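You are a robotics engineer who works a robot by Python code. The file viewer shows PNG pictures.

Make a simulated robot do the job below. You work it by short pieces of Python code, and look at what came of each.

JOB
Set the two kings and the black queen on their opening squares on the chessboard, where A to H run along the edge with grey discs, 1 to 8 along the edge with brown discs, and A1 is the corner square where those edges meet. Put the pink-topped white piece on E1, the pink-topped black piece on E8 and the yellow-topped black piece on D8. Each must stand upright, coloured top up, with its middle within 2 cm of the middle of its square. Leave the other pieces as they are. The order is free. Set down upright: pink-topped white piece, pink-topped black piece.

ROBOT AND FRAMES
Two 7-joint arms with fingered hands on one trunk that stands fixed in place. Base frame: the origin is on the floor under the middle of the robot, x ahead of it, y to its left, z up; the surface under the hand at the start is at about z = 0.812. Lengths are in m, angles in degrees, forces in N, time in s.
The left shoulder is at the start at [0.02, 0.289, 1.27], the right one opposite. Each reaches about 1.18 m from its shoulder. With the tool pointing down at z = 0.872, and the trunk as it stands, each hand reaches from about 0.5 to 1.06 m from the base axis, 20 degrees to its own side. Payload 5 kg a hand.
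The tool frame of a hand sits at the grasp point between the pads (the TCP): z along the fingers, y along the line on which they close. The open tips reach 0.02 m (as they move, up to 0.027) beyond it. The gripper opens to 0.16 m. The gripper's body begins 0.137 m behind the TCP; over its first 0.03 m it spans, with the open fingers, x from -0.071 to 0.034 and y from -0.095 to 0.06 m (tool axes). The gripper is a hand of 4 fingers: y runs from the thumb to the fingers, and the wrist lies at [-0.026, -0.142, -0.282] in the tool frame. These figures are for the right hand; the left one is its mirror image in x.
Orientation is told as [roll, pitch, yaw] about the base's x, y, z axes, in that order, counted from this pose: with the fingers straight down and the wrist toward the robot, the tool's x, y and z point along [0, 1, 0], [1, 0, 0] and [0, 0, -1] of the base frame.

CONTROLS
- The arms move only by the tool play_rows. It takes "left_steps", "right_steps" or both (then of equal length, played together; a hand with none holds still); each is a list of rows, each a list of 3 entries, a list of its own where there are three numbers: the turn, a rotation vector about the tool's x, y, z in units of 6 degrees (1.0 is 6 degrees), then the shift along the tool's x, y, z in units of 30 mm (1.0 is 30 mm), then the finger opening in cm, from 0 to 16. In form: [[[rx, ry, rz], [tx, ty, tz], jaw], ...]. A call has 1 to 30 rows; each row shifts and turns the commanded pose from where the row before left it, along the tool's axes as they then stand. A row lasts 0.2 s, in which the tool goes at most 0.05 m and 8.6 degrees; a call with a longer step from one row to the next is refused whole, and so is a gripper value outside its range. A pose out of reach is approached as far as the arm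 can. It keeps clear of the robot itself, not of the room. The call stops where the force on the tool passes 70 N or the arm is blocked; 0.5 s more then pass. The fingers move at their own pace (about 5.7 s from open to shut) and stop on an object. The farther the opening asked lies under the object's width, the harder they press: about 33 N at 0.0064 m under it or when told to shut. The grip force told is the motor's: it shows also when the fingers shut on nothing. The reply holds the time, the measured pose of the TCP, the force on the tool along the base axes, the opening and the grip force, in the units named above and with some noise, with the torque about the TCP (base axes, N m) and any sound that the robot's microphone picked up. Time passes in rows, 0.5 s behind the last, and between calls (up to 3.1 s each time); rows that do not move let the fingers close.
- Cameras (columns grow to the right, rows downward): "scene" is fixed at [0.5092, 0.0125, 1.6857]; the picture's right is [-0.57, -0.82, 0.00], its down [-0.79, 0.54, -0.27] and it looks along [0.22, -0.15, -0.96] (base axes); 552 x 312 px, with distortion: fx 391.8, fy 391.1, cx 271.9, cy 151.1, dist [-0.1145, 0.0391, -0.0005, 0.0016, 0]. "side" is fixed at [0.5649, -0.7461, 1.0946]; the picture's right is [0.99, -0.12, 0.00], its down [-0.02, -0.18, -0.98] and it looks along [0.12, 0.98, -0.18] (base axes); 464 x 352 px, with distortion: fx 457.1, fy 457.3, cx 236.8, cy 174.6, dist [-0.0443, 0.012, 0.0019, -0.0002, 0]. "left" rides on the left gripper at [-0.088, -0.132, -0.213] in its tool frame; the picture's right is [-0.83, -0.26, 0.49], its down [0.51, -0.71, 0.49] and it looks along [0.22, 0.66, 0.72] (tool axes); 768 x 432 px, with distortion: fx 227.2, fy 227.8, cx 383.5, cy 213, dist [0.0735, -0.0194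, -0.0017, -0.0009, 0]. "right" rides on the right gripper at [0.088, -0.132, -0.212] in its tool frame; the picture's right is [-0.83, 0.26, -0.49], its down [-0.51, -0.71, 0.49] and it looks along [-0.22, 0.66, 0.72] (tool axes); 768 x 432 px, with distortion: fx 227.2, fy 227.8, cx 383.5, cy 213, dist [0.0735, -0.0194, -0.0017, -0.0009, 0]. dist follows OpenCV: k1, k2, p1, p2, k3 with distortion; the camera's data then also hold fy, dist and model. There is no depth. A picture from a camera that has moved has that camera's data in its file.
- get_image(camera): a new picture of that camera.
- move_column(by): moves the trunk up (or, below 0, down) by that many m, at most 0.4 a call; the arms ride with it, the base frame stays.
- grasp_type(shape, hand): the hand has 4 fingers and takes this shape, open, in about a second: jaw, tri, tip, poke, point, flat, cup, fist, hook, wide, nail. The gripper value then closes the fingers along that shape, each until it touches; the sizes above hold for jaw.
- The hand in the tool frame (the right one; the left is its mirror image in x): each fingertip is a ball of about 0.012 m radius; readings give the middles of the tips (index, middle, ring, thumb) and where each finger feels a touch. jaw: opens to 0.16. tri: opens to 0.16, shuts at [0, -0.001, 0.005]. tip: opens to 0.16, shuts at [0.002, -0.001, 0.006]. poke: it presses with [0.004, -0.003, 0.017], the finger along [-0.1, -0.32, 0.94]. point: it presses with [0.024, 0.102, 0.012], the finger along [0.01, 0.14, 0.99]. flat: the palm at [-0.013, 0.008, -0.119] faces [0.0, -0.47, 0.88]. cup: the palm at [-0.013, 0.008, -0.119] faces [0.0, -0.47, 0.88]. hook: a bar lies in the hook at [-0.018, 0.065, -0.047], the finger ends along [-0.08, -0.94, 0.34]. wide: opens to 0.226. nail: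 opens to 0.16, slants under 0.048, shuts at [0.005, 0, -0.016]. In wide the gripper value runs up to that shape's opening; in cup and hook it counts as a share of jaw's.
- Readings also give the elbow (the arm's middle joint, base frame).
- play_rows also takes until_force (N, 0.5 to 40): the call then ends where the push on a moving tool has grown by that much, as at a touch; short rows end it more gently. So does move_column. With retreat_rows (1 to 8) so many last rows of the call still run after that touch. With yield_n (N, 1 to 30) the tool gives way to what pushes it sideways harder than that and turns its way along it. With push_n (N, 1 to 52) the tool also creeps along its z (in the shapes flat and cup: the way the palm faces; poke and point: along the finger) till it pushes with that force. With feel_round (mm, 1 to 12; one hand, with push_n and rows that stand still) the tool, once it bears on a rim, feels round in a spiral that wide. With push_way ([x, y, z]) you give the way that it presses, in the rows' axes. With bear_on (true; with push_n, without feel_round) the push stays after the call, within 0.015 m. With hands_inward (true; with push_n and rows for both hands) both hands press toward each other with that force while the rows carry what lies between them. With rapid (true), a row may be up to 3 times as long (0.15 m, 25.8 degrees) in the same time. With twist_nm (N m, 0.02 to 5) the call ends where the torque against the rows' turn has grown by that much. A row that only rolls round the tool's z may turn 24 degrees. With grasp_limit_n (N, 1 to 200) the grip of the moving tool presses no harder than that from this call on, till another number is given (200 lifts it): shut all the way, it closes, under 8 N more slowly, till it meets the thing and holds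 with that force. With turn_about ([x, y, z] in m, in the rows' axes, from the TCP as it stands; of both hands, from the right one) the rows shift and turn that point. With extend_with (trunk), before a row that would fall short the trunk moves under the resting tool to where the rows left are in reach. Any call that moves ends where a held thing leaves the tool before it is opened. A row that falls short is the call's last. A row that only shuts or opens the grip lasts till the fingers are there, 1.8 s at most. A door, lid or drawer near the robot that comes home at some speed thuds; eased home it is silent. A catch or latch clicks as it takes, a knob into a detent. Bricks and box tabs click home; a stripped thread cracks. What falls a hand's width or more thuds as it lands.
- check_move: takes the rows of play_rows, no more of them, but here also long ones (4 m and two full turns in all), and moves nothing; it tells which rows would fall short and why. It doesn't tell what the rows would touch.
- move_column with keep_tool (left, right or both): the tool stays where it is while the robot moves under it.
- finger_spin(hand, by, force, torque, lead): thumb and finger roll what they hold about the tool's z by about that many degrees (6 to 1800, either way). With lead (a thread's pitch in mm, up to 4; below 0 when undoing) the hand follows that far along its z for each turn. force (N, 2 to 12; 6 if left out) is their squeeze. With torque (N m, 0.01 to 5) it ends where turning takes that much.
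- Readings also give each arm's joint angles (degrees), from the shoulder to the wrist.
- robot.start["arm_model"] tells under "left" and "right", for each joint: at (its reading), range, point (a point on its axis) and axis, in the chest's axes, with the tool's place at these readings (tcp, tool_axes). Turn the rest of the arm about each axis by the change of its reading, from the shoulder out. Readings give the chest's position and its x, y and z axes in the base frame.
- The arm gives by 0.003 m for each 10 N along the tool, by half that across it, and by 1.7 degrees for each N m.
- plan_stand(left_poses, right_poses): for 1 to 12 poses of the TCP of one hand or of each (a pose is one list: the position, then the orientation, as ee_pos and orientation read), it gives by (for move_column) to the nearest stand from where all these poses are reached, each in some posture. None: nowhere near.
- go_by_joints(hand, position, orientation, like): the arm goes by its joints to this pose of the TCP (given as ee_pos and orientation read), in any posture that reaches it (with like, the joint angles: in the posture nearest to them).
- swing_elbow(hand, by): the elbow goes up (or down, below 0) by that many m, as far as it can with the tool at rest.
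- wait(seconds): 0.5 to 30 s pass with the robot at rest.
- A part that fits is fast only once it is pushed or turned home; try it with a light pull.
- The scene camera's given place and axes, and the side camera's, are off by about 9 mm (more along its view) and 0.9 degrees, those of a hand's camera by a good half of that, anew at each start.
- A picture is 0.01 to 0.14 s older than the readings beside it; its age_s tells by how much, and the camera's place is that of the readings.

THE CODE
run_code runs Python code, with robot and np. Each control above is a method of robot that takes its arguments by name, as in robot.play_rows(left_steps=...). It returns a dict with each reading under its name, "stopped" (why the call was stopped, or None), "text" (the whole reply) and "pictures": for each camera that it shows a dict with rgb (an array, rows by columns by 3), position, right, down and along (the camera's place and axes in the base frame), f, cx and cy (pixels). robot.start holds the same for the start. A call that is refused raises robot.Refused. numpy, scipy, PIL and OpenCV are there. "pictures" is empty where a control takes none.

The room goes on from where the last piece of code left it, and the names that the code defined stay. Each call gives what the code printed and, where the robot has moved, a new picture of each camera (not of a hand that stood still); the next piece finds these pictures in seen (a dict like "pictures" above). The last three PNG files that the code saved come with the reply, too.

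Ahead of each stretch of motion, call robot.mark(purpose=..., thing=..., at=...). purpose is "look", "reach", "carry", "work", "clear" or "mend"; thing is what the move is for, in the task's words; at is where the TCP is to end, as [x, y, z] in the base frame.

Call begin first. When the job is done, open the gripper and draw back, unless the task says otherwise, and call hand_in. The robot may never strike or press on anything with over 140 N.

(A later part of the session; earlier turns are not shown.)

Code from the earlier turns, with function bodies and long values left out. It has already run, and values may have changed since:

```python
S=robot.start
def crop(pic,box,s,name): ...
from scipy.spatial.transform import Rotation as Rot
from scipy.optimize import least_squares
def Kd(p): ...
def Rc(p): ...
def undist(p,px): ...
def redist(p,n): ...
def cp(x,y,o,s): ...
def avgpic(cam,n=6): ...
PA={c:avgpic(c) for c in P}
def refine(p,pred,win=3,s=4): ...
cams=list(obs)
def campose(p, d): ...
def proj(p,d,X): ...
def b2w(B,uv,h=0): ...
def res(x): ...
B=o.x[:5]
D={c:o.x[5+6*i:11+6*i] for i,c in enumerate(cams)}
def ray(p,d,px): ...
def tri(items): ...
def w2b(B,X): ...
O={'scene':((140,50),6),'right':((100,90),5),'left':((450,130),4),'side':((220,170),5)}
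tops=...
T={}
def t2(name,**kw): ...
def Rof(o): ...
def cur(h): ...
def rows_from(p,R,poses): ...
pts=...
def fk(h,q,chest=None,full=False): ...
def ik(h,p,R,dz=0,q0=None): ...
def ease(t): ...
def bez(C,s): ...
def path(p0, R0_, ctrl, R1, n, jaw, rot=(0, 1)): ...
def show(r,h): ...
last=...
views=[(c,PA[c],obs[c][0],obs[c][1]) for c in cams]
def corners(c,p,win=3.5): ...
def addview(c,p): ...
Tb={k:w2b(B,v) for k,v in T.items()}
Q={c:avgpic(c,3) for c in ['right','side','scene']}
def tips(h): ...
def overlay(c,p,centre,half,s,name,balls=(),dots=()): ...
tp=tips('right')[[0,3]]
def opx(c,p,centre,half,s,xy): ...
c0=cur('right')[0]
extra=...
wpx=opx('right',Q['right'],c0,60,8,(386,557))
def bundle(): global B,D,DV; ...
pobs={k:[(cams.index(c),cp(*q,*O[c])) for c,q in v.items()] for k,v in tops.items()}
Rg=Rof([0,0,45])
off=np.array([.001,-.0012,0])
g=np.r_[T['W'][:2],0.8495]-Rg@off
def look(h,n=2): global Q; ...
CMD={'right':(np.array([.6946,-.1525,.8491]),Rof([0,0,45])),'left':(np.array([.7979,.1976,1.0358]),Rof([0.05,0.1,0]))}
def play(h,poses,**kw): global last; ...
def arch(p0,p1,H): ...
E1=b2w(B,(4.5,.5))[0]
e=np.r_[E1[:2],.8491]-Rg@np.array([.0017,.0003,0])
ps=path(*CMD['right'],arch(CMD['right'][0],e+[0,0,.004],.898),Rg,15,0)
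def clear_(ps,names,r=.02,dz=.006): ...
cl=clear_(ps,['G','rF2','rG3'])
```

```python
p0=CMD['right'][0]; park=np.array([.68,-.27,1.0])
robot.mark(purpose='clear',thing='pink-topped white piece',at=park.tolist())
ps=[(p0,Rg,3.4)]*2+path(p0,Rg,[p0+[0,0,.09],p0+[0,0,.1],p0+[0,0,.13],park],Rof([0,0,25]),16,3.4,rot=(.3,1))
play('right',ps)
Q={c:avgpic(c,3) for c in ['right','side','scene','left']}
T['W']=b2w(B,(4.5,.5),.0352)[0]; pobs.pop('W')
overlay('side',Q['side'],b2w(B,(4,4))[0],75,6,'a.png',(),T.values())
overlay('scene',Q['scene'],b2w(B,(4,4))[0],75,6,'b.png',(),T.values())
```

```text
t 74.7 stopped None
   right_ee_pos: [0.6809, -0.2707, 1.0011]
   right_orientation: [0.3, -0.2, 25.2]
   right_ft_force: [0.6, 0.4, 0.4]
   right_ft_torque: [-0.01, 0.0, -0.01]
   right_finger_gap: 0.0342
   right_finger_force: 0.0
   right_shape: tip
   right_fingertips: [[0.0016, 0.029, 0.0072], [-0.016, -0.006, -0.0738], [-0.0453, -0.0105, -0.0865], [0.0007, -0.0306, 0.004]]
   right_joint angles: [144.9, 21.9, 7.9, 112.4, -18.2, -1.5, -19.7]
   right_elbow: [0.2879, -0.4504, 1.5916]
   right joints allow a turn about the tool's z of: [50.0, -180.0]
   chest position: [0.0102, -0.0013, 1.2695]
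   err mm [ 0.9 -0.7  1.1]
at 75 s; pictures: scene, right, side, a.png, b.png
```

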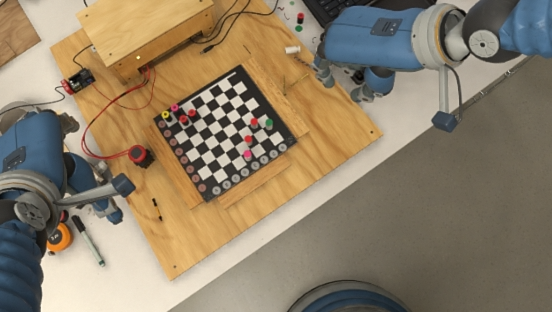

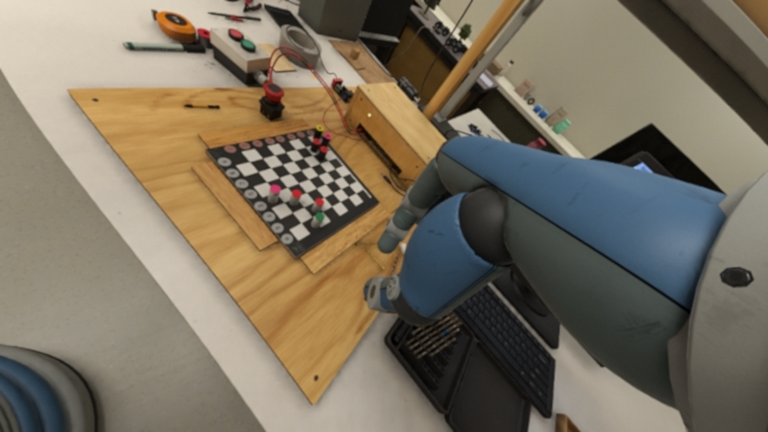

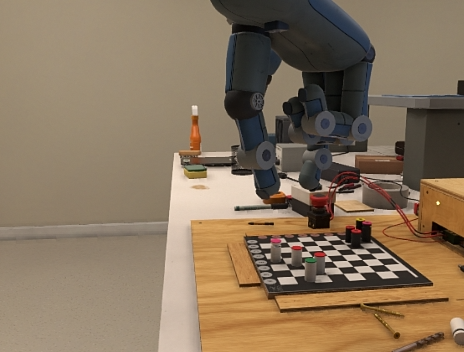

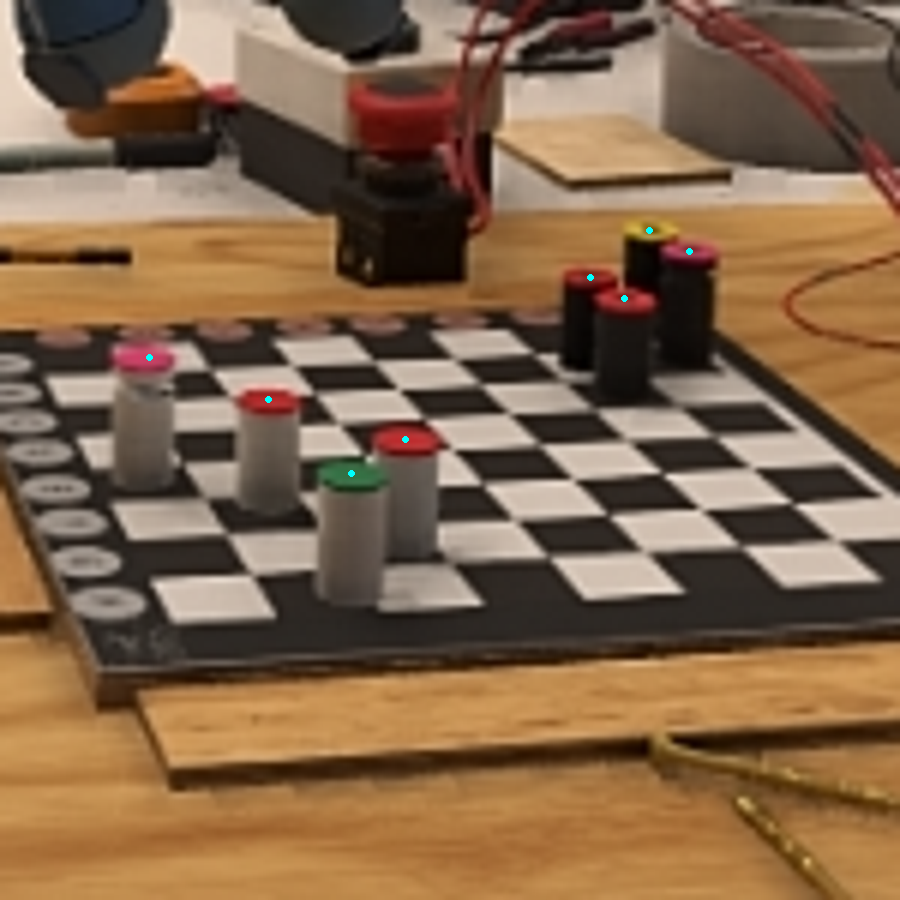

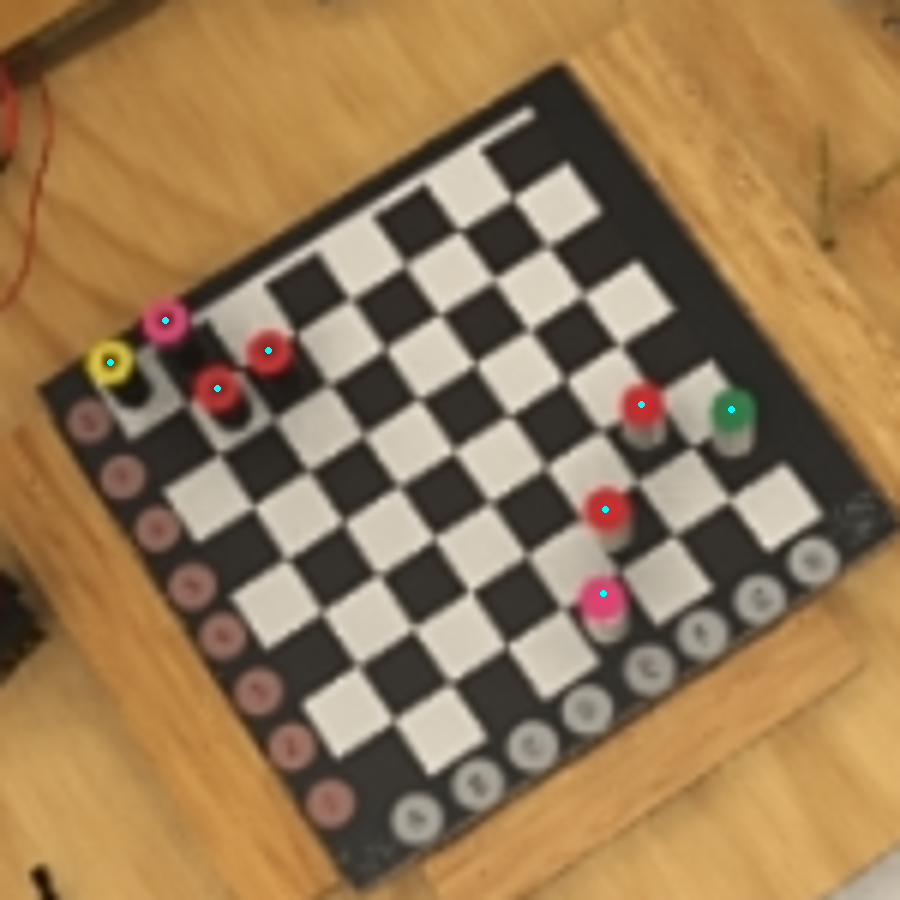

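```python
addview('right',Q['right']); bundle(); T['W']=b2w(B,(4.5,.5),.0352)[0]
cs=[cp(*q,(0,0),3) for q in [(320,472),(265,458),(248,425),(262,385),(280,360),(305,333),(330,310),(375,280),(430,250)]]
sl=np.array([cp(*q,(220,170),5) for q in [(715,40),(790,90),(860,160),(920,235),(980,310),(1060,320)]])
sl=np.array([np.interp(np.linspace(0,5,200),range(6),sl[:,k]) for k in (0,1)]).T
for q in cs:
    best=min(((tri([(PA['scene'],D['scene'],q),(PA['side'],D['side'],s)])) for s in sl),key=lambda a:sum(a[1]))
    print(best[0].round(3),np.array(best[1]))
t2('mark1',scene=cp(280,360,(0,0),3),left=cp(150,660,(350,0),3))
def Rt(yaw,tilt=0): return Rof([0,0,yaw])@Rot.from_rotvec([0,np.radians(tilt),0]).as_matrix()
print(Rt(0,-10)@np.array([.026,-.142,-.282]))
for tilt in [0,-8,-15]:
    q=None
    for n,yaw in [('Y',-8),('D8',5),('D8',10),('K',-55),('E8',-12)]:
        q,e=ik('left',np.array(pts[n]),Rt(yaw,tilt),0,q); print(tilt,n,yaw,q.round(0),round(e,1))
```

```text
right corners 39 shift [ 1.45404457 -0.03104485]
B [ 0.79862 -0.04865  0.82295  0.00513  0.02534] [0.001   0.00105 0.00118 0.00274 0.00009] 118.89570669420164
Y [0.8904 0.0427 0.8562] [0.4151 7.641  0.0333] [0.09 0.2  0.39 0.09]
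K [0.8926 0.0168 0.857 ] [1.4343 7.7238 0.0341] [0.11 0.05 0.1  0.09]
rB7 [0.8606 0.0144 0.8509] [1.5246 6.4588 0.0279] [0.11 0.43 0.22 0.22]
rC7 [ 0.8621 -0.0094  0.8516] [2.4651 6.5145 0.0286] [0.19 0.31 0.24 0.34]
G [ 0.7431 -0.1402  0.8538] [7.6007 1.7915 0.0309] [0.18 0.29 0.68 0.16]
rG3 [ 0.7645 -0.1141  0.8518] [6.5743 2.6413 0.0289] [0.24 0.18 0.59 0.31]
rF2 [ 0.7379 -0.0805  0.8517] [5.2464 1.5969 0.0288] [0.19 0.12 0.6  0.15]
[0.906 0.185 0.894] [20.29 20.72]
[0.931 0.218 0.889] [15.43 15.32]
[0.945 0.22  0.892] [9.37 9.25]
[0.948 0.197 0.901] [3.67 3.67]
[0.946 0.177 0.907] [0.54 0.55]
[0.958 0.154 0.899] [0.04 0.05]
[0.969 0.132 0.889] [0.03 0.03]
[0.985 0.095 0.864] [0.01 0.01]
[1.003 0.049 0.83 ] [0.02 0.02]
mark1 [0.9638 0.1877 0.8752] [np.float64(1.58), np.float64(1.62)]
[-0.142       0.07457379  0.27320093]
0 Y -8 [110. -20.  -4.  62.  17. -11.  -3.] 0.0
0 D8 5 [107. -20.  11.  54. -51. -26.  67.] 0.0
0 D8 10 [106. -20.  13.  52. -55. -31.  74.] 0.0
0 K -55 [  97.  -17.  -23.   38. -110.   48.  101.] 0.0
0 E8 -12 [ 107.  -20.    2.   56. -160.   12.  169.] 19.4
-8 Y -8 [110. -11.   6.  63.  17.  -9. -10.] 0.0
-8 D8 5 [109. -20.   6.  59. -35. -15.  61.] 0.0
-8 D8 10 [109. -20.   8.  59. -47. -19.  75.] 0.0
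-8 K -55 [  85.   -9.  -20.    9. -123.   60.  119.] 1.2
-8 E8 -12 [ 107.  -20.    1.   54. -155.   14.  169.] 2.2
-15 Y -8 [108.  -3.  14.  63.  16.  -9. -15.] 0.0
-15 D8 5 [110. -20.   1.  63.   6.  -7.  26.] 0.0
-15 D8 10 [110. -20.   4.  63. -34.  -8.  68.] 0.0
-15 K -55 [  84.   -7.   -8.    9. -132.   61.  121.] 13.9
-15 E8 -12 [ 106.  -20.   -4.   54. -124.   18.  145.] 0.0
at 75 s; pictures: none, as the robot has not moved
```

```python
Ry=Rof([0,0,-10]); offL=np.array([-.001,-.0006,0]); ZG=.851
gy=np.r_[T['Y'][:2],ZG]-Ry@offL
robot.mark(purpose='reach',thing='yellow-topped black piece',at=gy.tolist())
last=robot.grasp_type(shape='tip',hand='left'); show(last,'left')
ps=path(*CMD['left'],[np.r_[gy[:2],1.03],np.r_[gy[:2],.888]],Ry,22,3.2)
play('left',ps)
look('left',3)
QR=avgpic('right',3); overlay('right',QR,cur('left')[0],35,12,'c.png',tips('left')[[0,3]],T.values())
```

```text
t 75.6 stopped None
   left_ee_pos: [0.7974, 0.1973, 1.0373]
   left_orientation: [0.2, 0.1, 0.0]
   left_ft_force: [0.0, -0.5, -0.1]
   left_ft_torque: [0.04, -0.02, 0.02]
   left_finger_gap: 0.1544
   left_finger_force: 0.1
   left_shape: tip
   left_fingertips: [[-0.001, 0.0876, 0.0051], [0.016, -0.0055, -0.0654], [0.0452, -0.0103, -0.0826], [-0.0004, -0.0927, 0.0019]]
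   left_joint angles: [140.8, -8.8, -0.4, 95.4, 16.6, -8.2, -8.1]
   left_elbow: [0.3273, 0.2214, 1.591]
   chest position: [0.0101, -0.0012, 1.2695]
t 81.2 stopped None
   left_ee_pos: [0.8883, 0.0446, 0.8919]
   left_orientation: [-0.1, -0.2, -9.9]
   left_ft_force: [0.2, -0.4, -0.3]
   left_ft_torque: [0.02, 0.02, -0.02]
   left_finger_gap: 0.0307
   left_finger_force: 0.1
   left_shape: tip
   left_fingertips: [[-0.0021, 0.0281, 0.0063], [0.0159, -0.005, -0.0737], [0.0445, -0.011, -0.0876], [-0.0001, -0.0283, 0.0053]]
   left_joint angles: [116.6, -17.7, -0.3, 67.9, 15.4, -10.5, -5.3]
   left_elbow: [0.4154, 0.1536, 1.4276]
   left joints allow a turn about the tool's z of: [60.0, -10.0]
   chest position: [0.0113, -0.0024, 1.2693]
   err mm [-2.9  1.1  3.9]
at 81 s; pictures: scene, left, side, a.png, b.png, c.png
```

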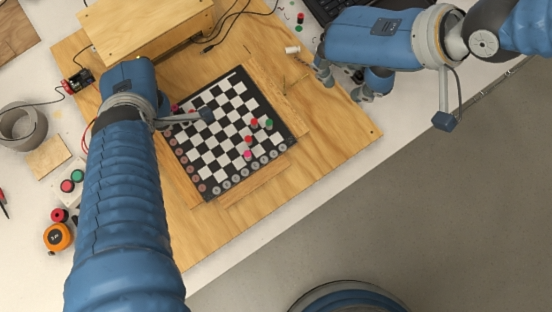

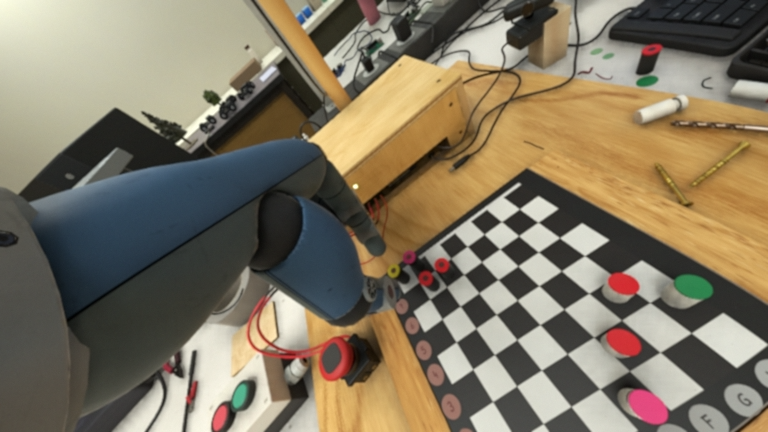

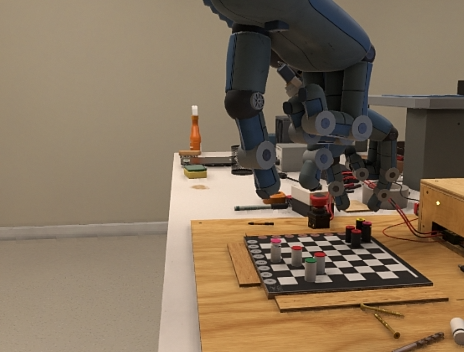

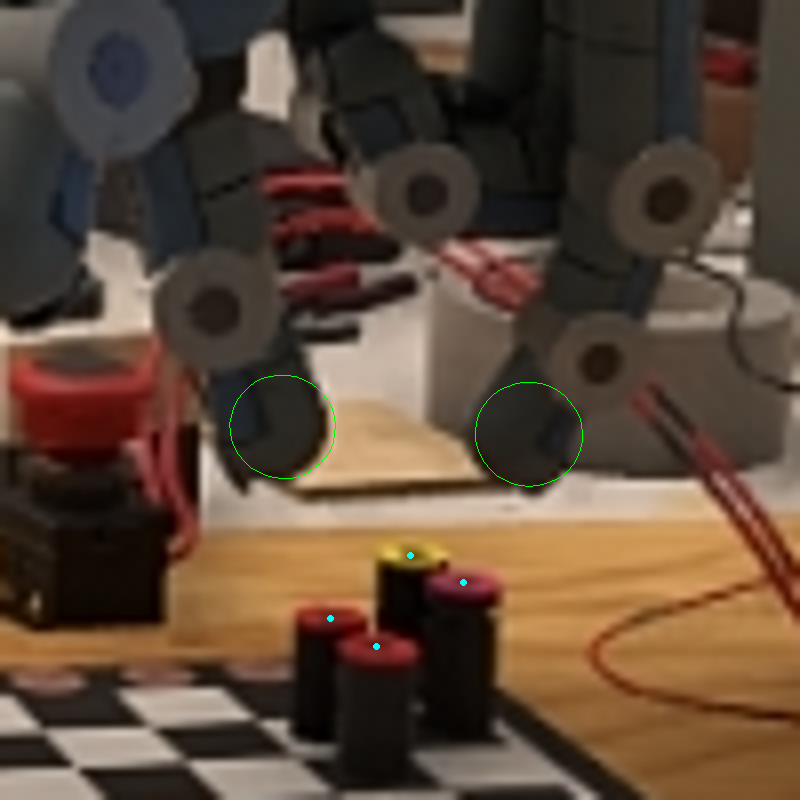

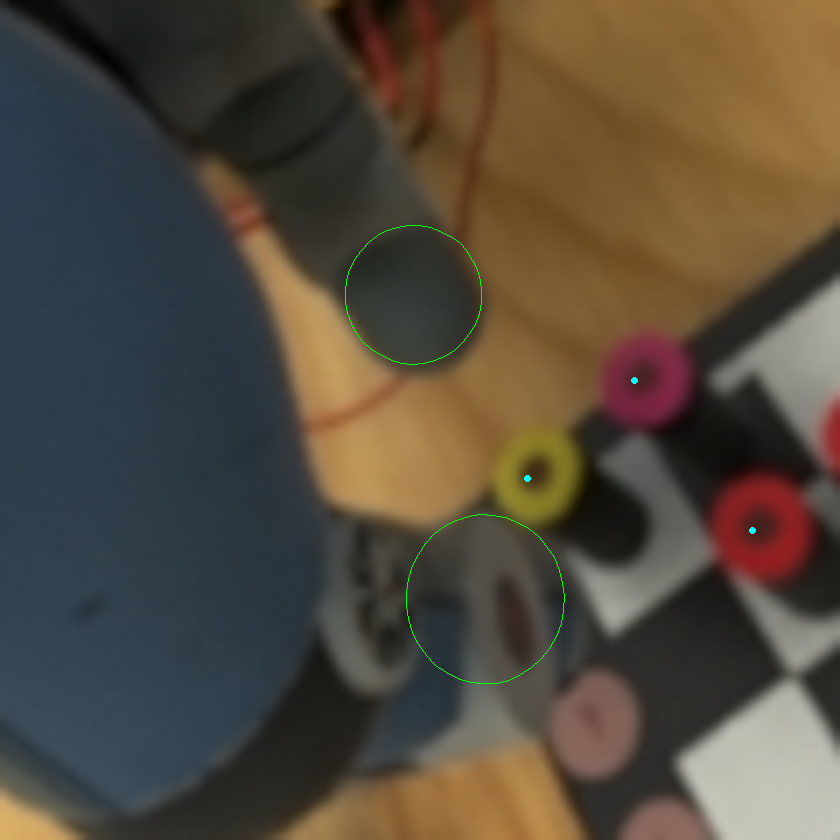

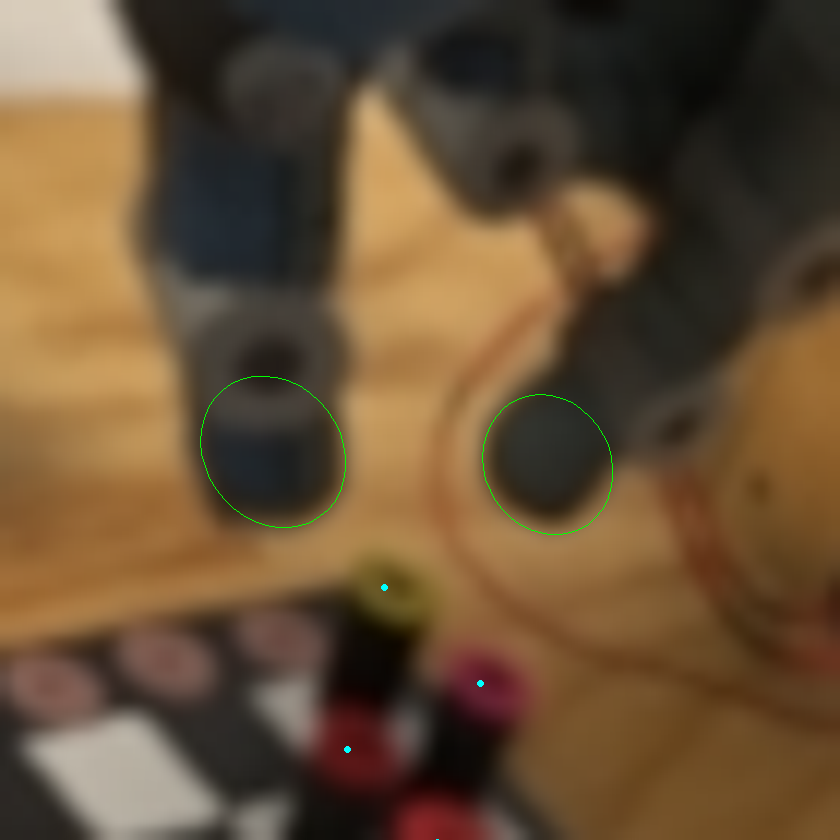

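```python
c0=cur('left')[0]; tp=tips('left')[[0,3]]
def tcp_from_pic(h,p):
    p0=PA[h]; Rs=Rof(S[h+'_orientation']); ts=np.array(S[h+'_ee_pos'])
    Rrel=Rc(p0).T@Rs; trel=Rc(p0).T@(ts-p0['position'])
    return p['position']+Rc(p)@trel
print(tcp_from_pic('left',Q['left']),tcp_from_pic('left',seen['left']),c0)
ex=[('left',Q['left'],tp[0],opx('left',Q['left'],c0,60,7,(412,302)),.9),('side',Q['side'],tp[0],opx('side',Q['side'],c0,50,8,(523,437)),.8),('right',QR,tp[0],opx('right',QR,c0,35,12,(551,460)),1.)]
nY=opx('left',Q['left'],c0,60,7,(537,474)); nK=opx('left',Q['left'],c0,60,7,(645,377))
extra+=ex
addview('left',Q['left']); j=len(views)-1; pobs['Y'].append((j,nY)); pobs['K'].append((j,nK)); bundle()
print(DV[j]-D['left'])
```

```text
[0.88979986 0.0429143  0.8901207 ] [0.88979986 0.0429143  0.8901207 ] [0.8883 0.0446 0.8919]
left corners 46 shift [ 1.25933636 -0.54963184]
B [ 0.79893 -0.04929  0.82299  0.00309  0.02536] [0.00071 0.00071 0.0009  0.00198 0.00006] 139.07673823375276
Y [0.891  0.0418 0.8563] [0.4176 7.64   0.0333] [0.11 0.22 0.38 0.09 0.18]
K [0.8931 0.016  0.8571] [1.4375 7.7214 0.0341] [0.15 0.01 0.03 0.11 0.25]
rB7 [0.8611 0.0137 0.851 ] [1.5245 6.4588 0.028 ] [0.11 0.43 0.21 0.21]
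rC7 [ 0.8626 -0.0102  0.8516] [2.4649 6.5146 0.0286] [0.2  0.31 0.24 0.34]
G [ 0.7432 -0.1408  0.8539] [7.6006 1.7915 0.0309] [0.18 0.29 0.68 0.16]
rG3 [ 0.7647 -0.1147  0.8519] [6.5742 2.6413 0.0289] [0.24 0.18 0.59 0.31]
rF2 [ 0.7381 -0.0811  0.8518] [5.2463 1.5968 0.0288] [0.19 0.13 0.6  0.15]
[-0.00094148 -0.00091569 -0.00028286 -0.00041834  0.0001751  -0.00012645]
at 81 s; pictures: none, as the robot has not moved
```

```python
offL=np.array([-.001,-.0003,0])
gy=np.r_[T['Y'][:2],ZG]-Ry@offL+[.0005,0,-.001]
robot.mark(purpose='reach',thing='yellow-topped black piece',at=gy.tolist())
ps=path(*CMD['left'],[gy+[0,0,.03],gy],Ry,8,3.2)
print(clear_(ps,['K','rB7','rC7'],r=.028))
ps+=[(gy,Ry,3.2)]+[(gy,Ry,0)]*3
play('left',ps,grasp_limit_n=6)
def lookL(n=2):
    global Q
    Q={c:avgpic(c,n) for c in ['left','side','right']}
    c=tcp_from_pic('left',Q['left']); print('settled tcp',c.round(4),'cmd',CMD['left'][0].round(4)); tp=tips('left')[[0,3]]+c-cur('left')[0]
    overlay('side',Q['side'],c,45,9,'a.png',tp,T.values())
    overlay('left',Q['left'],c,55,7,'b.png',tp,T.values())
    overlay('right',Q['right'],c,35,10,'c.png',tp,T.values())
    return c
cY=lookL()
```

```text
{'K': np.float64(13.8), 'rB7': np.float64(13.6), 'rC7': np.float64(37.3)}
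t 85.4 stopped None
   left_ee_pos: [0.8895, 0.0441, 0.8525]
   left_orientation: [0.0, -0.1, -9.9]
   left_ft_force: [0.3, -1.0, 0.3]
   left_mean force: [-0.04, 0.04, 0.32]
   left_ft_torque: [0.02, -0.02, 0.02]
   left_finger_gap: 0.0144
   left_finger_force: 5.9
   left_shape: tip
   left_fingertips: [[-0.002, 0.019, 0.0058], [0.0149, -0.0051, -0.0913], [0.0449, -0.0092, -0.1028], [-0.001, -0.0198, 0.0042]]
   left_touch: [[-0.0019, 0.009, 0.0059], -, -, [-0.0014, -0.0087, 0.004]]
   left_joint angles: [112.6, -17.9, -1.0, 65.9, 15.1, -8.7, -5.1]
   left_elbow: [0.4251, 0.1503, 1.4011]
   left joints allow a turn about the tool's z of: [60.0, 0.0]
   chest position: [0.0114, -0.0024, 1.2693]
   err mm [-2.4  1.3  2.5]
settled tcp [0.8909 0.0427 0.853 ] cmd [0.8919 0.0428 0.85  ]
at 85 s; pictures: scene, left, side, a.png, b.png, c.png
```

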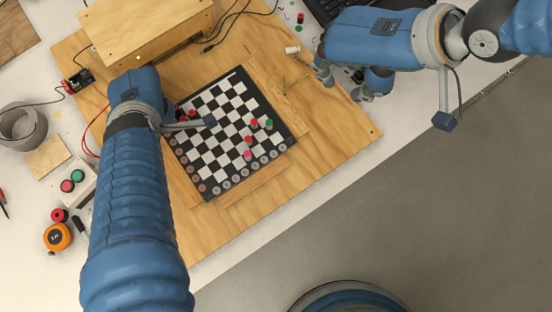

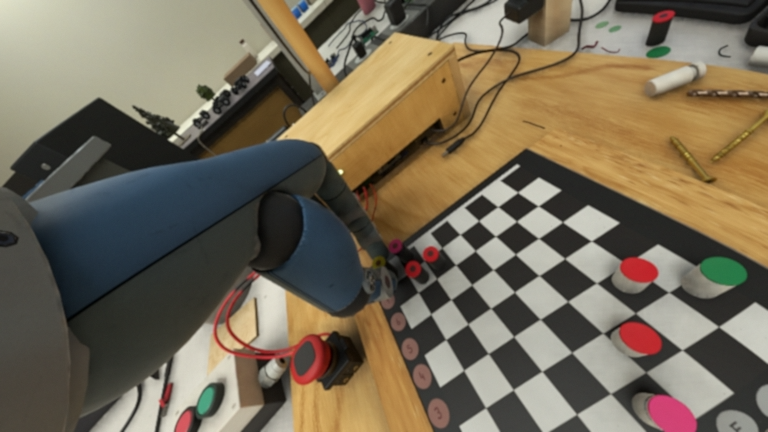

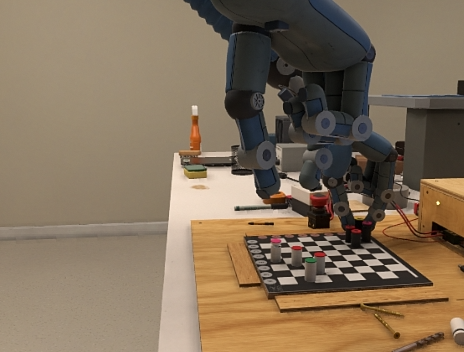

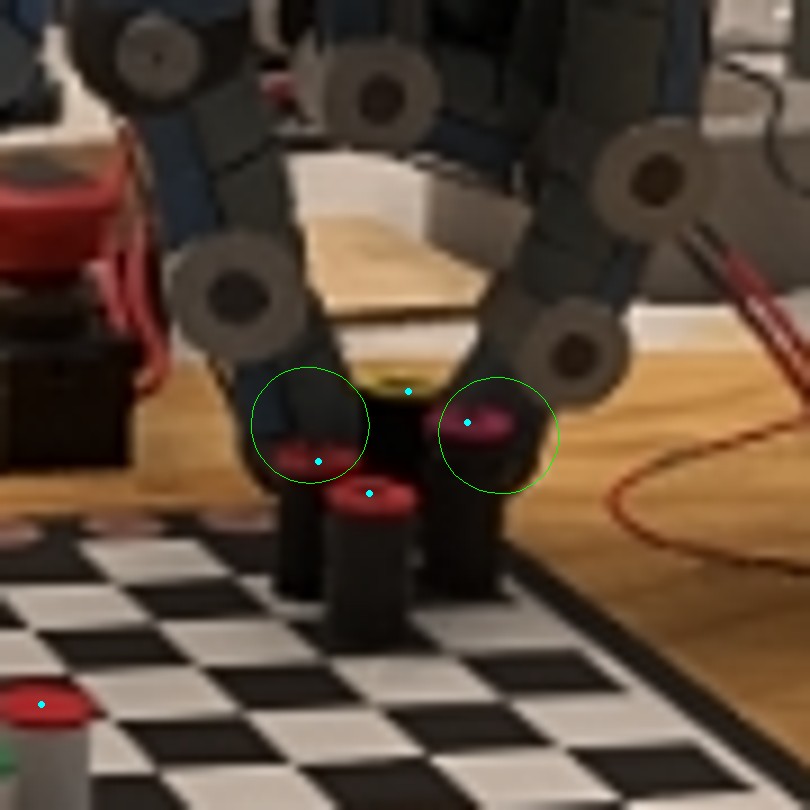

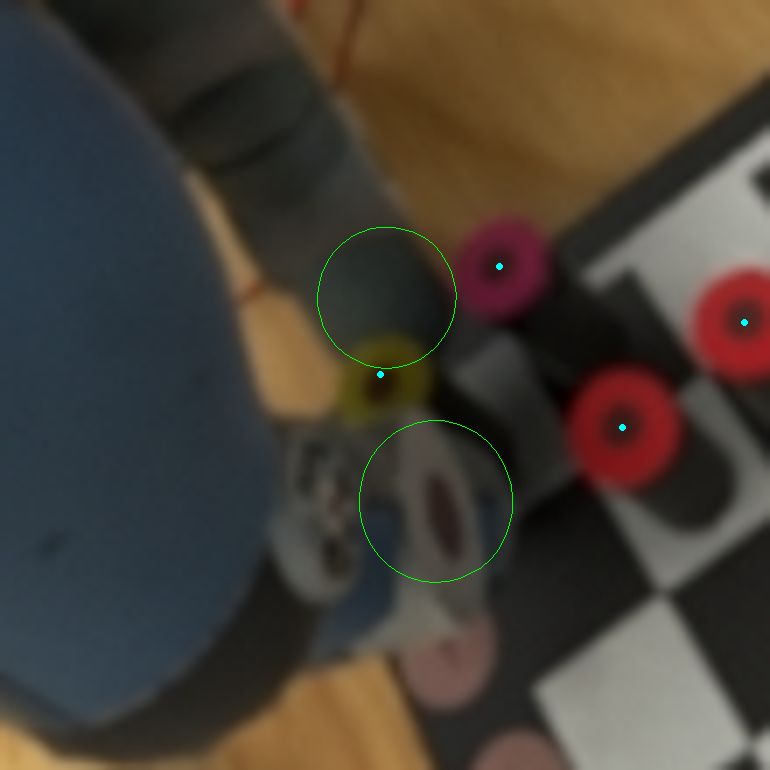

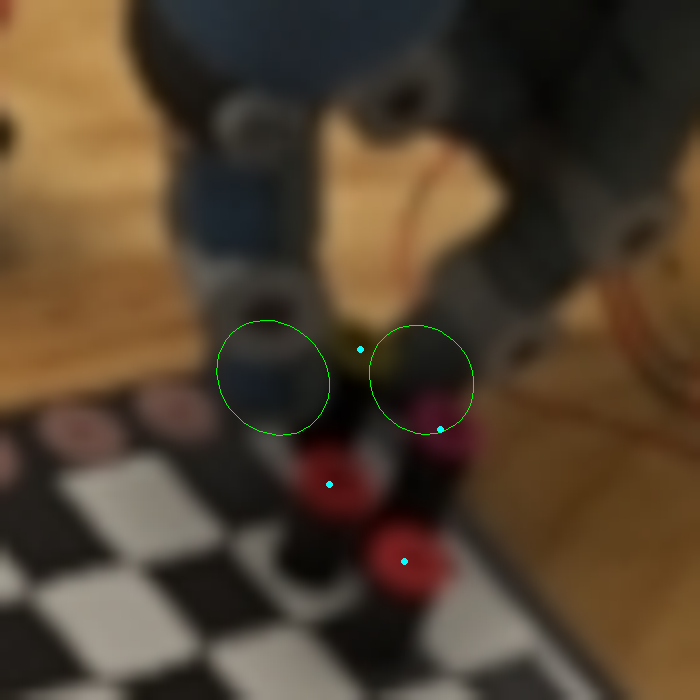

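```python
D8=b2w(B,(3.5,7.5))[0]; E8=b2w(B,(4.5,7.5))[0]
Rd=Rof([0,0,2])
d=np.r_[D8[:2]+[.0015,-.001],gy[2]]-Rd@np.array([-.0016,0,0]); print(D8,d)
def piece_clear(ps,names,drop):
    out={}
    for n in names:
        out[n]=round(1000*min(np.hypot(max(np.linalg.norm(p[:2]+(R@[-.0016,0,0])[:2]-T[n][:2])-.017,0),max(p[2]-drop-T[n][2],0)) for p,R,j in ps),1)
    return out
def arch2(p0,p1,H):
    a=np.r_[p0[:2],H]; b=np.r_[p1[:2],H]
    return [a,a,a,b,b,b,p1]
ps=path(*CMD['left'],arch2(gy,d+[0,0,.03],.915),Rd,20,0,rot=(.25,.85))
print(clear_(ps,['K','rB7','rC7']),piece_clear(ps,['K','rB7','rC7'],.028))
print(np.array([p[0] for p in ps]).round(3).T)
chk=robot.check_move(left_steps=rows_from(*CMD['left'],ps+[(d,Rd,0)]))['text']; print(chk)
if chk.startswith('every row is in reach'):
    robot.mark(purpose='carry',thing='yellow-topped black piece',at=d.tolist())
    play('left',ps)
    T['Y']=D8+[0,0,.0333]; pobs.pop('Y')
    lookL()
```

```text
[ 0.88765954 -0.03633882  0.82298863] [ 0.8891037  -0.03573979  0.85      ]
{'K': np.float64(9.3), 'rB7': np.float64(13.9), 'rC7': np.float64(17.1)} {'K': np.float64(8.1), 'rB7': np.float64(24.1), 'rC7': np.float64(21.0)}
[[ 0.892  0.892  0.892  0.892  0.892  0.892  0.892  0.892  0.891  0.891  0.891  0.89   0.89   0.889  0.889  0.889  0.889  0.889  0.889  0.889]
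 [ 0.043  0.043  0.043  0.043  0.043  0.043  0.042  0.039  0.029  0.017  0.004 -0.008 -0.019 -0.03  -0.035 -0.036 -0.036 -0.036 -0.036 -0.036]
 [ 0.851  0.854  0.859  0.865  0.873  0.883  0.893  0.904  0.911  0.914  0.914  0.914  0.913  0.911  0.903  0.895  0.889  0.884  0.881  0.88 ]]
every row is in reach
left fingertips at the last pose, as now bent (base frame): [[0.906, -0.037, 0.847], [0.881, -0.02, 0.944], [0.876, 0.01, 0.955], [0.868, -0.036, 0.849]]
t 89.9 stopped None
   left_ee_pos: [0.8872, -0.0352, 0.8826]
   left_orientation: [-0.1, -0.3, 1.9]
   left_ft_force: [0.0, -0.2, -0.3]
   left_ft_torque: [-0.05, 0.04, -0.01]
   left_finger_gap: 0.0136
   left_finger_force: 5.9
   left_shape: tip
   left_fingertips: [[-0.002, 0.019, 0.0058], [0.0148, -0.0035, -0.0919], [0.0455, -0.0073, -0.1033], [0.0016, -0.0193, 0.0035]]
   left_touch: [[-0.0031, 0.0092, 0.0058], -, -, [-0.0015, -0.0074, 0.0039]]
   left_joint angles: [113.5, -23.8, 3.9, 60.1, -32.3, -19.9, 54.6]
   left_elbow: [0.4074, 0.1042, 1.4021]
   left joints allow a turn about the tool's z of: [70.0, -40.0]
   chest position: [0.0107, -0.0046, 1.2681]
   err mm [-1.9  0.5  2.6]
settled tcp [ 0.8897 -0.035   0.8819] cmd [ 0.8891 -0.0357  0.88  ]
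at 90 s; pictures: scene, left, side, a.png, b.png, c.png
```

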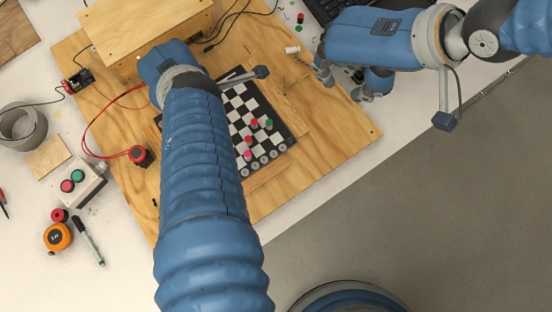

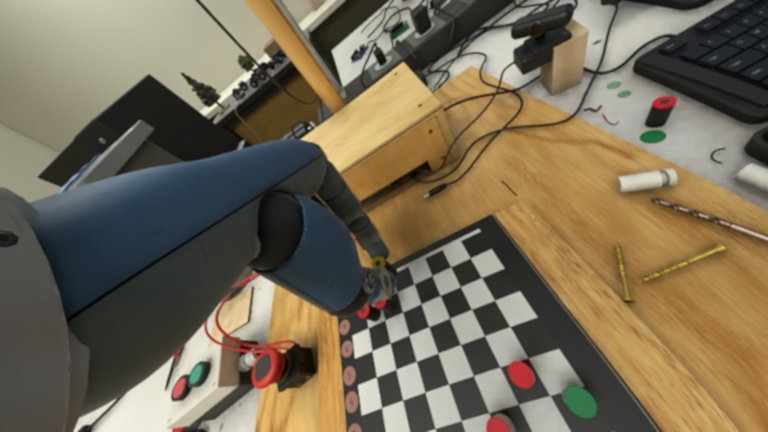

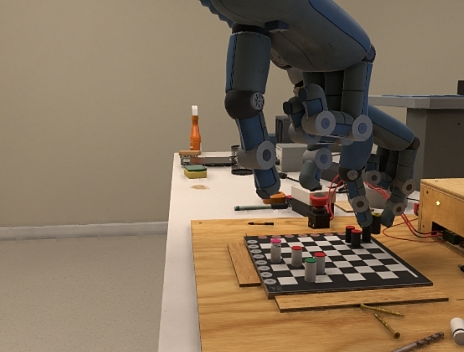

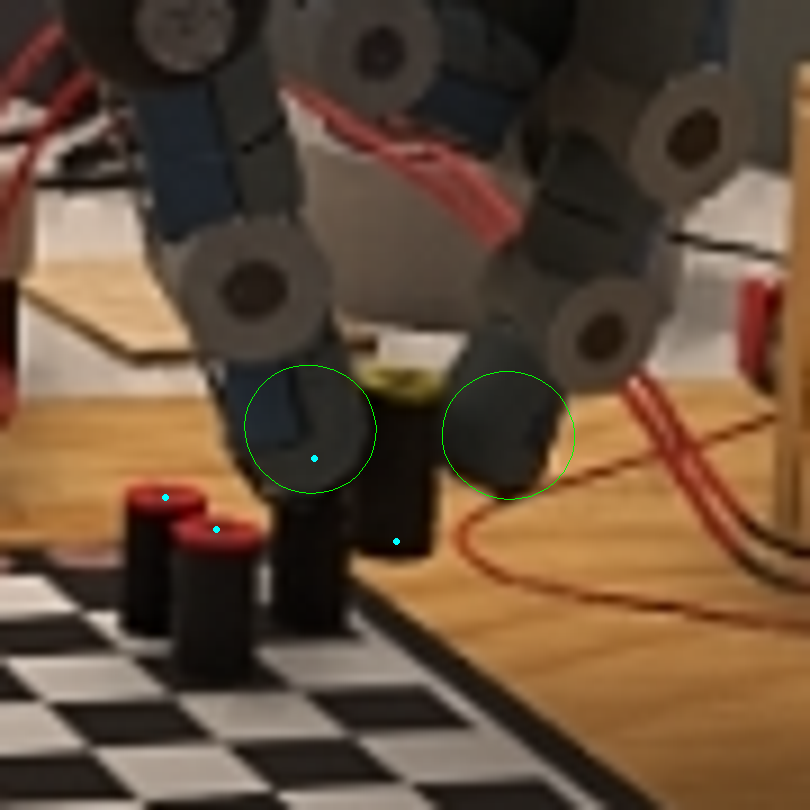

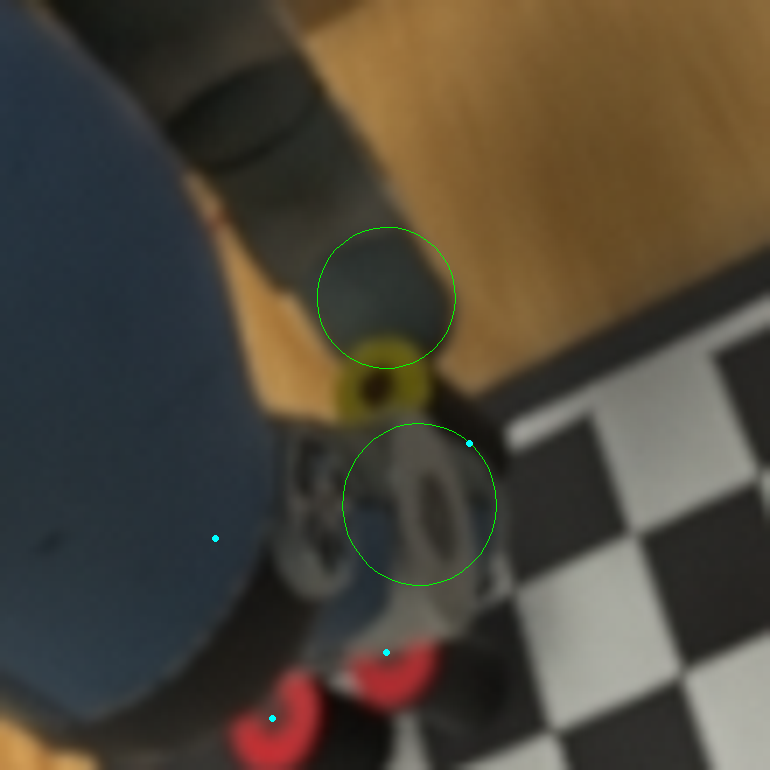

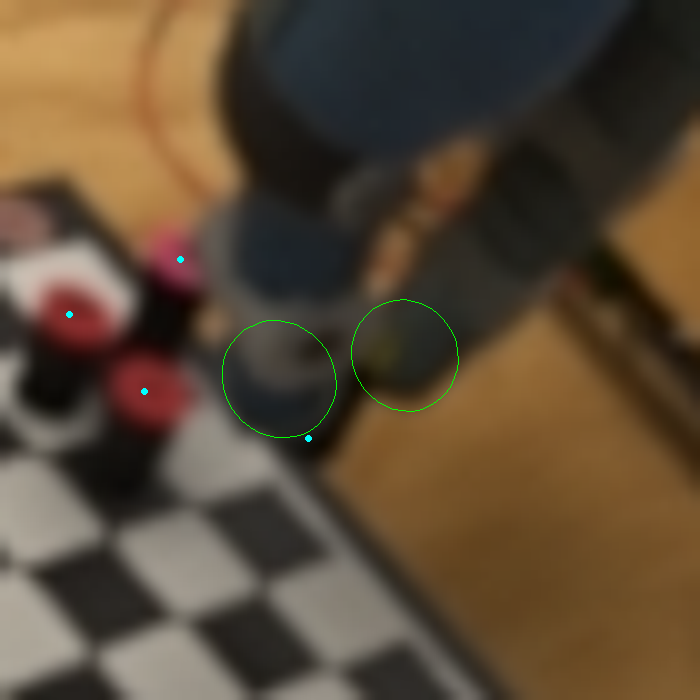

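```python
d=d+[0,-.003,0]
robot.mark(purpose='carry',thing='yellow-topped black piece',at=d.tolist())
play('left',path(*CMD['left'],[d+[0,0,.024],d+[0,0,.02],d+[0,0,.004]],Rd,6,0))
play('left',[(d+[0,0,.004-.001*i],Rd,0) for i in range(1,6)],until_force=2)
lookL();
```

```text
t 91.7 stopped None
   left_ee_pos: [0.8879, -0.0375, 0.8571]
   left_orientation: [0.0, -0.3, 1.9]
   left_ft_force: [-1.0, -0.1, 0.0]
   left_ft_torque: [-0.01, 0.02, -0.01]
   left_finger_gap: 0.0137
   left_finger_force: 5.8
   left_shape: tip
   left_fingertips: [[-0.002, 0.019, 0.0058], [0.0148, -0.0035, -0.0919], [0.0455, -0.0073, -0.1033], [0.0016, -0.0193, 0.0035]]
   left_touch: [[-0.0026, 0.009, 0.0058], -, -, [-0.0012, -0.0083, 0.0042]]
   left_joint angles: [110.2, -20.6, 9.7, 58.6, -49.4, -21.9, 65.8]
   left_elbow: [0.425, 0.1264, 1.3809]
   left joints allow a turn about the tool's z of: [60.0, -40.0]
   chest position: [0.0109, -0.0045, 1.2678]
   err mm [-1.2  1.2  3.1]
t 93.8 stopped None
   left_ee_pos: [0.8874, -0.0382, 0.852]
   left_orientation: [0.0, -0.2, 1.9]
   left_ft_force: [0.3, 0.9, 0.8]
   left_ft_torque: [-0.04, -0.01, 0.01]
   left_finger_gap: 0.0136
   left_finger_force: 5.7
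   left_shape: tip
   left_fingertips: [[-0.0029, 0.0184, 0.0061], [0.0148, -0.0035, -0.0919], [0.0455, -0.0073, -0.1033], [0.0016, -0.0193, 0.0035]]
   left_touch: [[-0.0031, 0.0086, 0.0057], -, -, [-0.0007, -0.008, 0.0046]]
   left_joint angles: [109.5, -19.7, 11.5, 58.1, -52.8, -22.9, 67.4]
   left_elbow: [0.426, 0.131, 1.3765]
   left joints allow a turn about the tool's z of: [60.0, -40.0]
   chest position: [0.0108, -0.0045, 1.2681]
   err mm [-1.7  0.5  3. ]
settled tcp [ 0.8879 -0.0387  0.8498] cmd [ 0.8891 -0.0387  0.849 ]
at 94 s; pictures: scene, left, side, a.png, b.png, c.png
```

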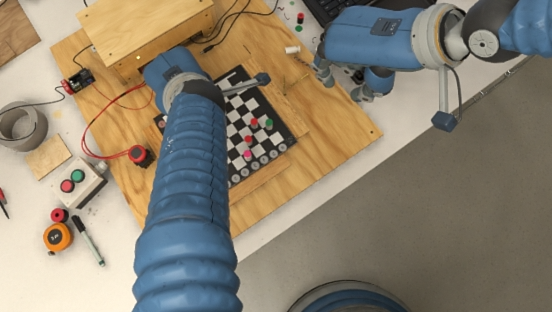

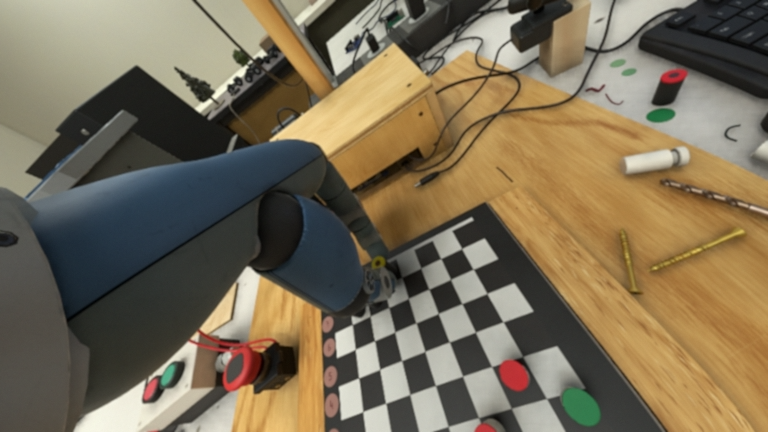

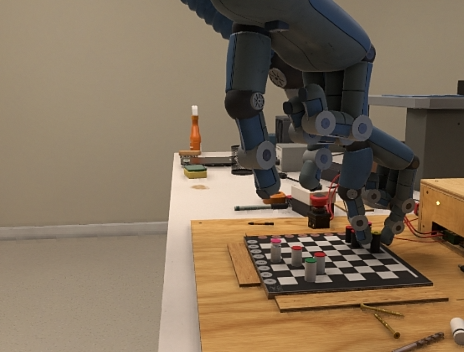

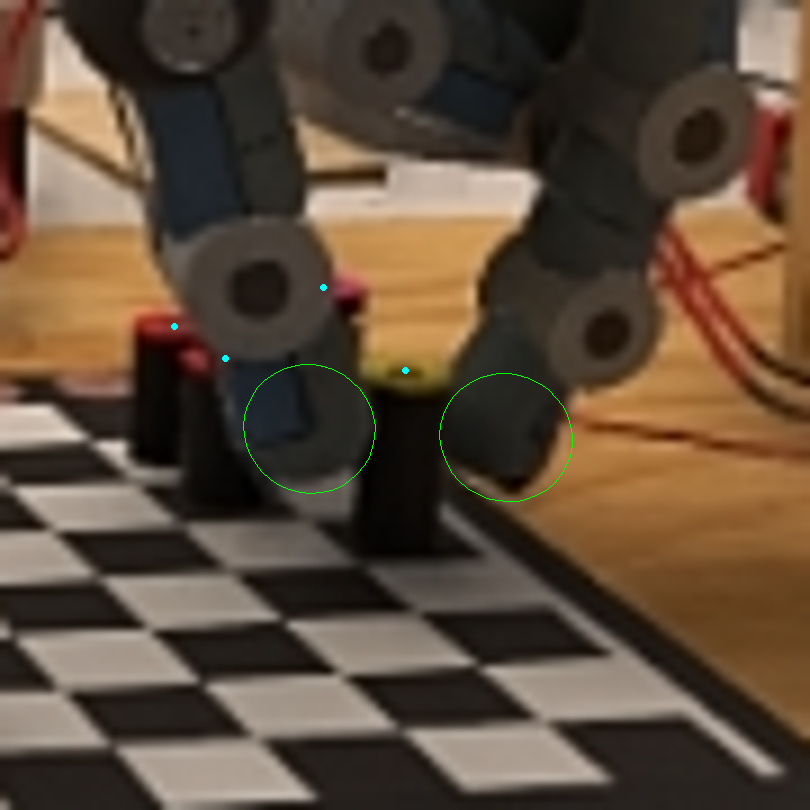

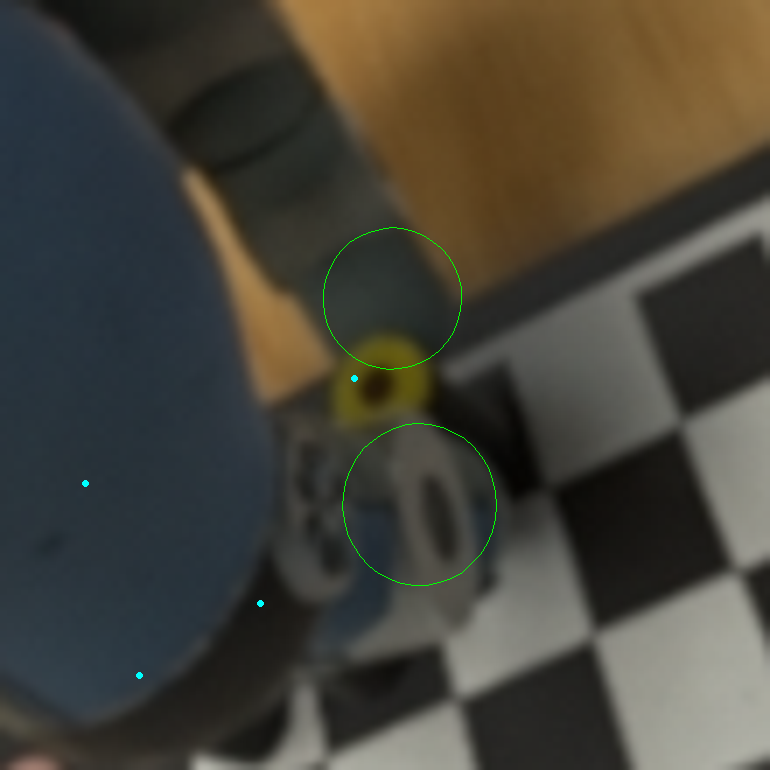

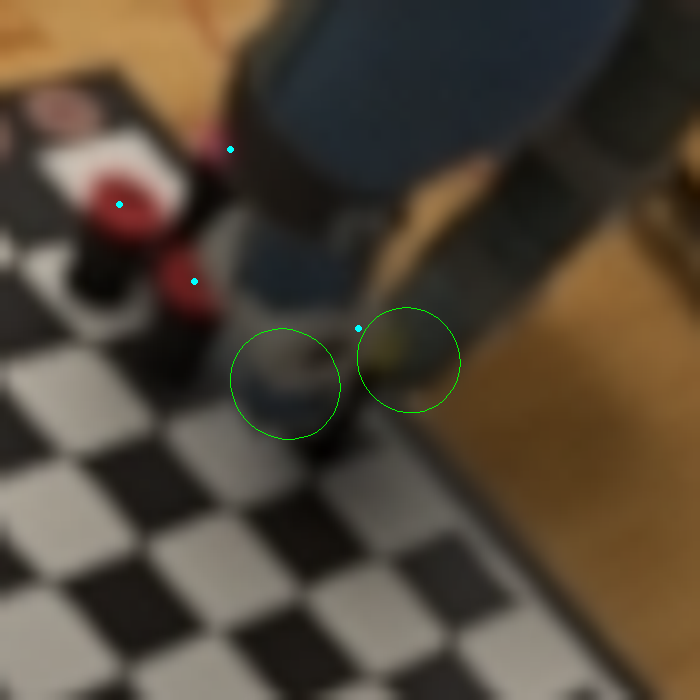

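```python
Rk=Rof([0,0,-58]); Re=Rof([0,0,-8]); offL=np.array([-.0012,-.0002,0])
gk=np.r_[T['K'][:2],.8475]-Rk@offL+[.0012,-.0005,0]
ek=np.r_[E8[:2]+[.0012,-.0035],gk[2]]-Re@np.array([-.0016,0,0])
T['Y']=D8+[0,-.0035,.0333]
p0=CMD['left'][0]
ps=path(p0,Rd,arch2(p0,np.r_[gk[:2],.886],.903),Rk,22,3.1,rot=(.28,1))
print(clear_(ps,['K','Y','rB7','rC7'],r=.027))
ps2=path(gk,Rk,arch2(gk,ek+[0,0,.03],.915),Re,22,0,rot=(.25,.85))
test=ps[1::2]+[(gk,Rk,3)]+ps2[1::2]+[(ek,Re,0)]
chk=robot.check_move(left_steps=rows_from(*CMD['left'],test))['text']; print(chk)
if chk.startswith('every row is in reach'):
    robot.mark(purpose='clear',thing='yellow-topped black piece',at=p0.tolist())
    play('left',[(p0,Rd,3.1)]*2)
    robot.mark(purpose='reach',thing='pink-topped black piece',at=gk.tolist())
    play('left',ps)
    lookL(3)
```

```text
{'K': np.float64(16.7), 'Y': np.float64(5.0), 'rB7': np.float64(25.5), 'rC7': np.float64(9.0)}
every row is in reach
left fingertips at the last pose, as now bent (base frame): [[0.904, -0.068, 0.845], [0.886, -0.048, 0.943], [0.886, -0.017, 0.954], [0.868, -0.059, 0.847]]
t 95.3 stopped None
   left_ee_pos: [0.8869, -0.0388, 0.8528]
   left_orientation: [0.0, -0.2, 1.9]
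   left_ft_force: [0.5, 0.5, 0.0]
   left_mean force: [0.02, 0.02, -0.03]
   left_ft_torque: [0.01, 0.01, -0.02]
   left_finger_gap: 0.0318
   left_finger_force: 0.0
   left_shape: tip
   left_fingertips: [[-0.002, 0.0278, 0.0079], [0.0158, -0.0067, -0.0749], [0.044, -0.011, -0.0865], [0.0012, -0.029, 0.0042]]
   left_joint angles: [109.5, -19.8, 11.4, 58.2, -52.8, -22.9, 67.5]
   left_elbow: [0.4283, 0.1336, 1.378]
   left joints allow a turn about the tool's z of: [60.0, -40.0]
   chest position: [0.0108, -0.0045, 1.2681]
   err mm [-2.2 -0.1  3.8]
t 100.6 stopped None
   left_ee_pos: [0.8933, 0.0157, 0.8889]
   left_orientation: [-0.1, 0.0, -58.1]
   left_ft_force: [0.4, -0.1, -0.1]
   left_ft_torque: [0.0, -0.02, -0.02]
   left_finger_gap: 0.0346
   left_finger_force: 0.1
   left_shape: tip
   left_fingertips: [[-0.0113, 0.0263, 0.0061], [0.0245, -0.0051, -0.073], [0.044, -0.011, -0.0865], [0.0012, -0.029, 0.0042]]
   left_joint angles: [91.8, 9.3, 66.3, 42.7, -47.9, -44.0, -39.8]
   left_elbow: [0.466, 0.3301, 1.2679]
   left joints allow a turn about the tool's z of: [10.0, -110.0]
   chest position: [0.0124, -0.002, 1.2694]
   err mm [-2.1 -0.3  2.9]
settled tcp [0.8914 0.0144 0.8896] cmd [0.8954 0.016  0.886 ]
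at 101 s; pictures: scene, left, side, a.png, b.png, c.png
```

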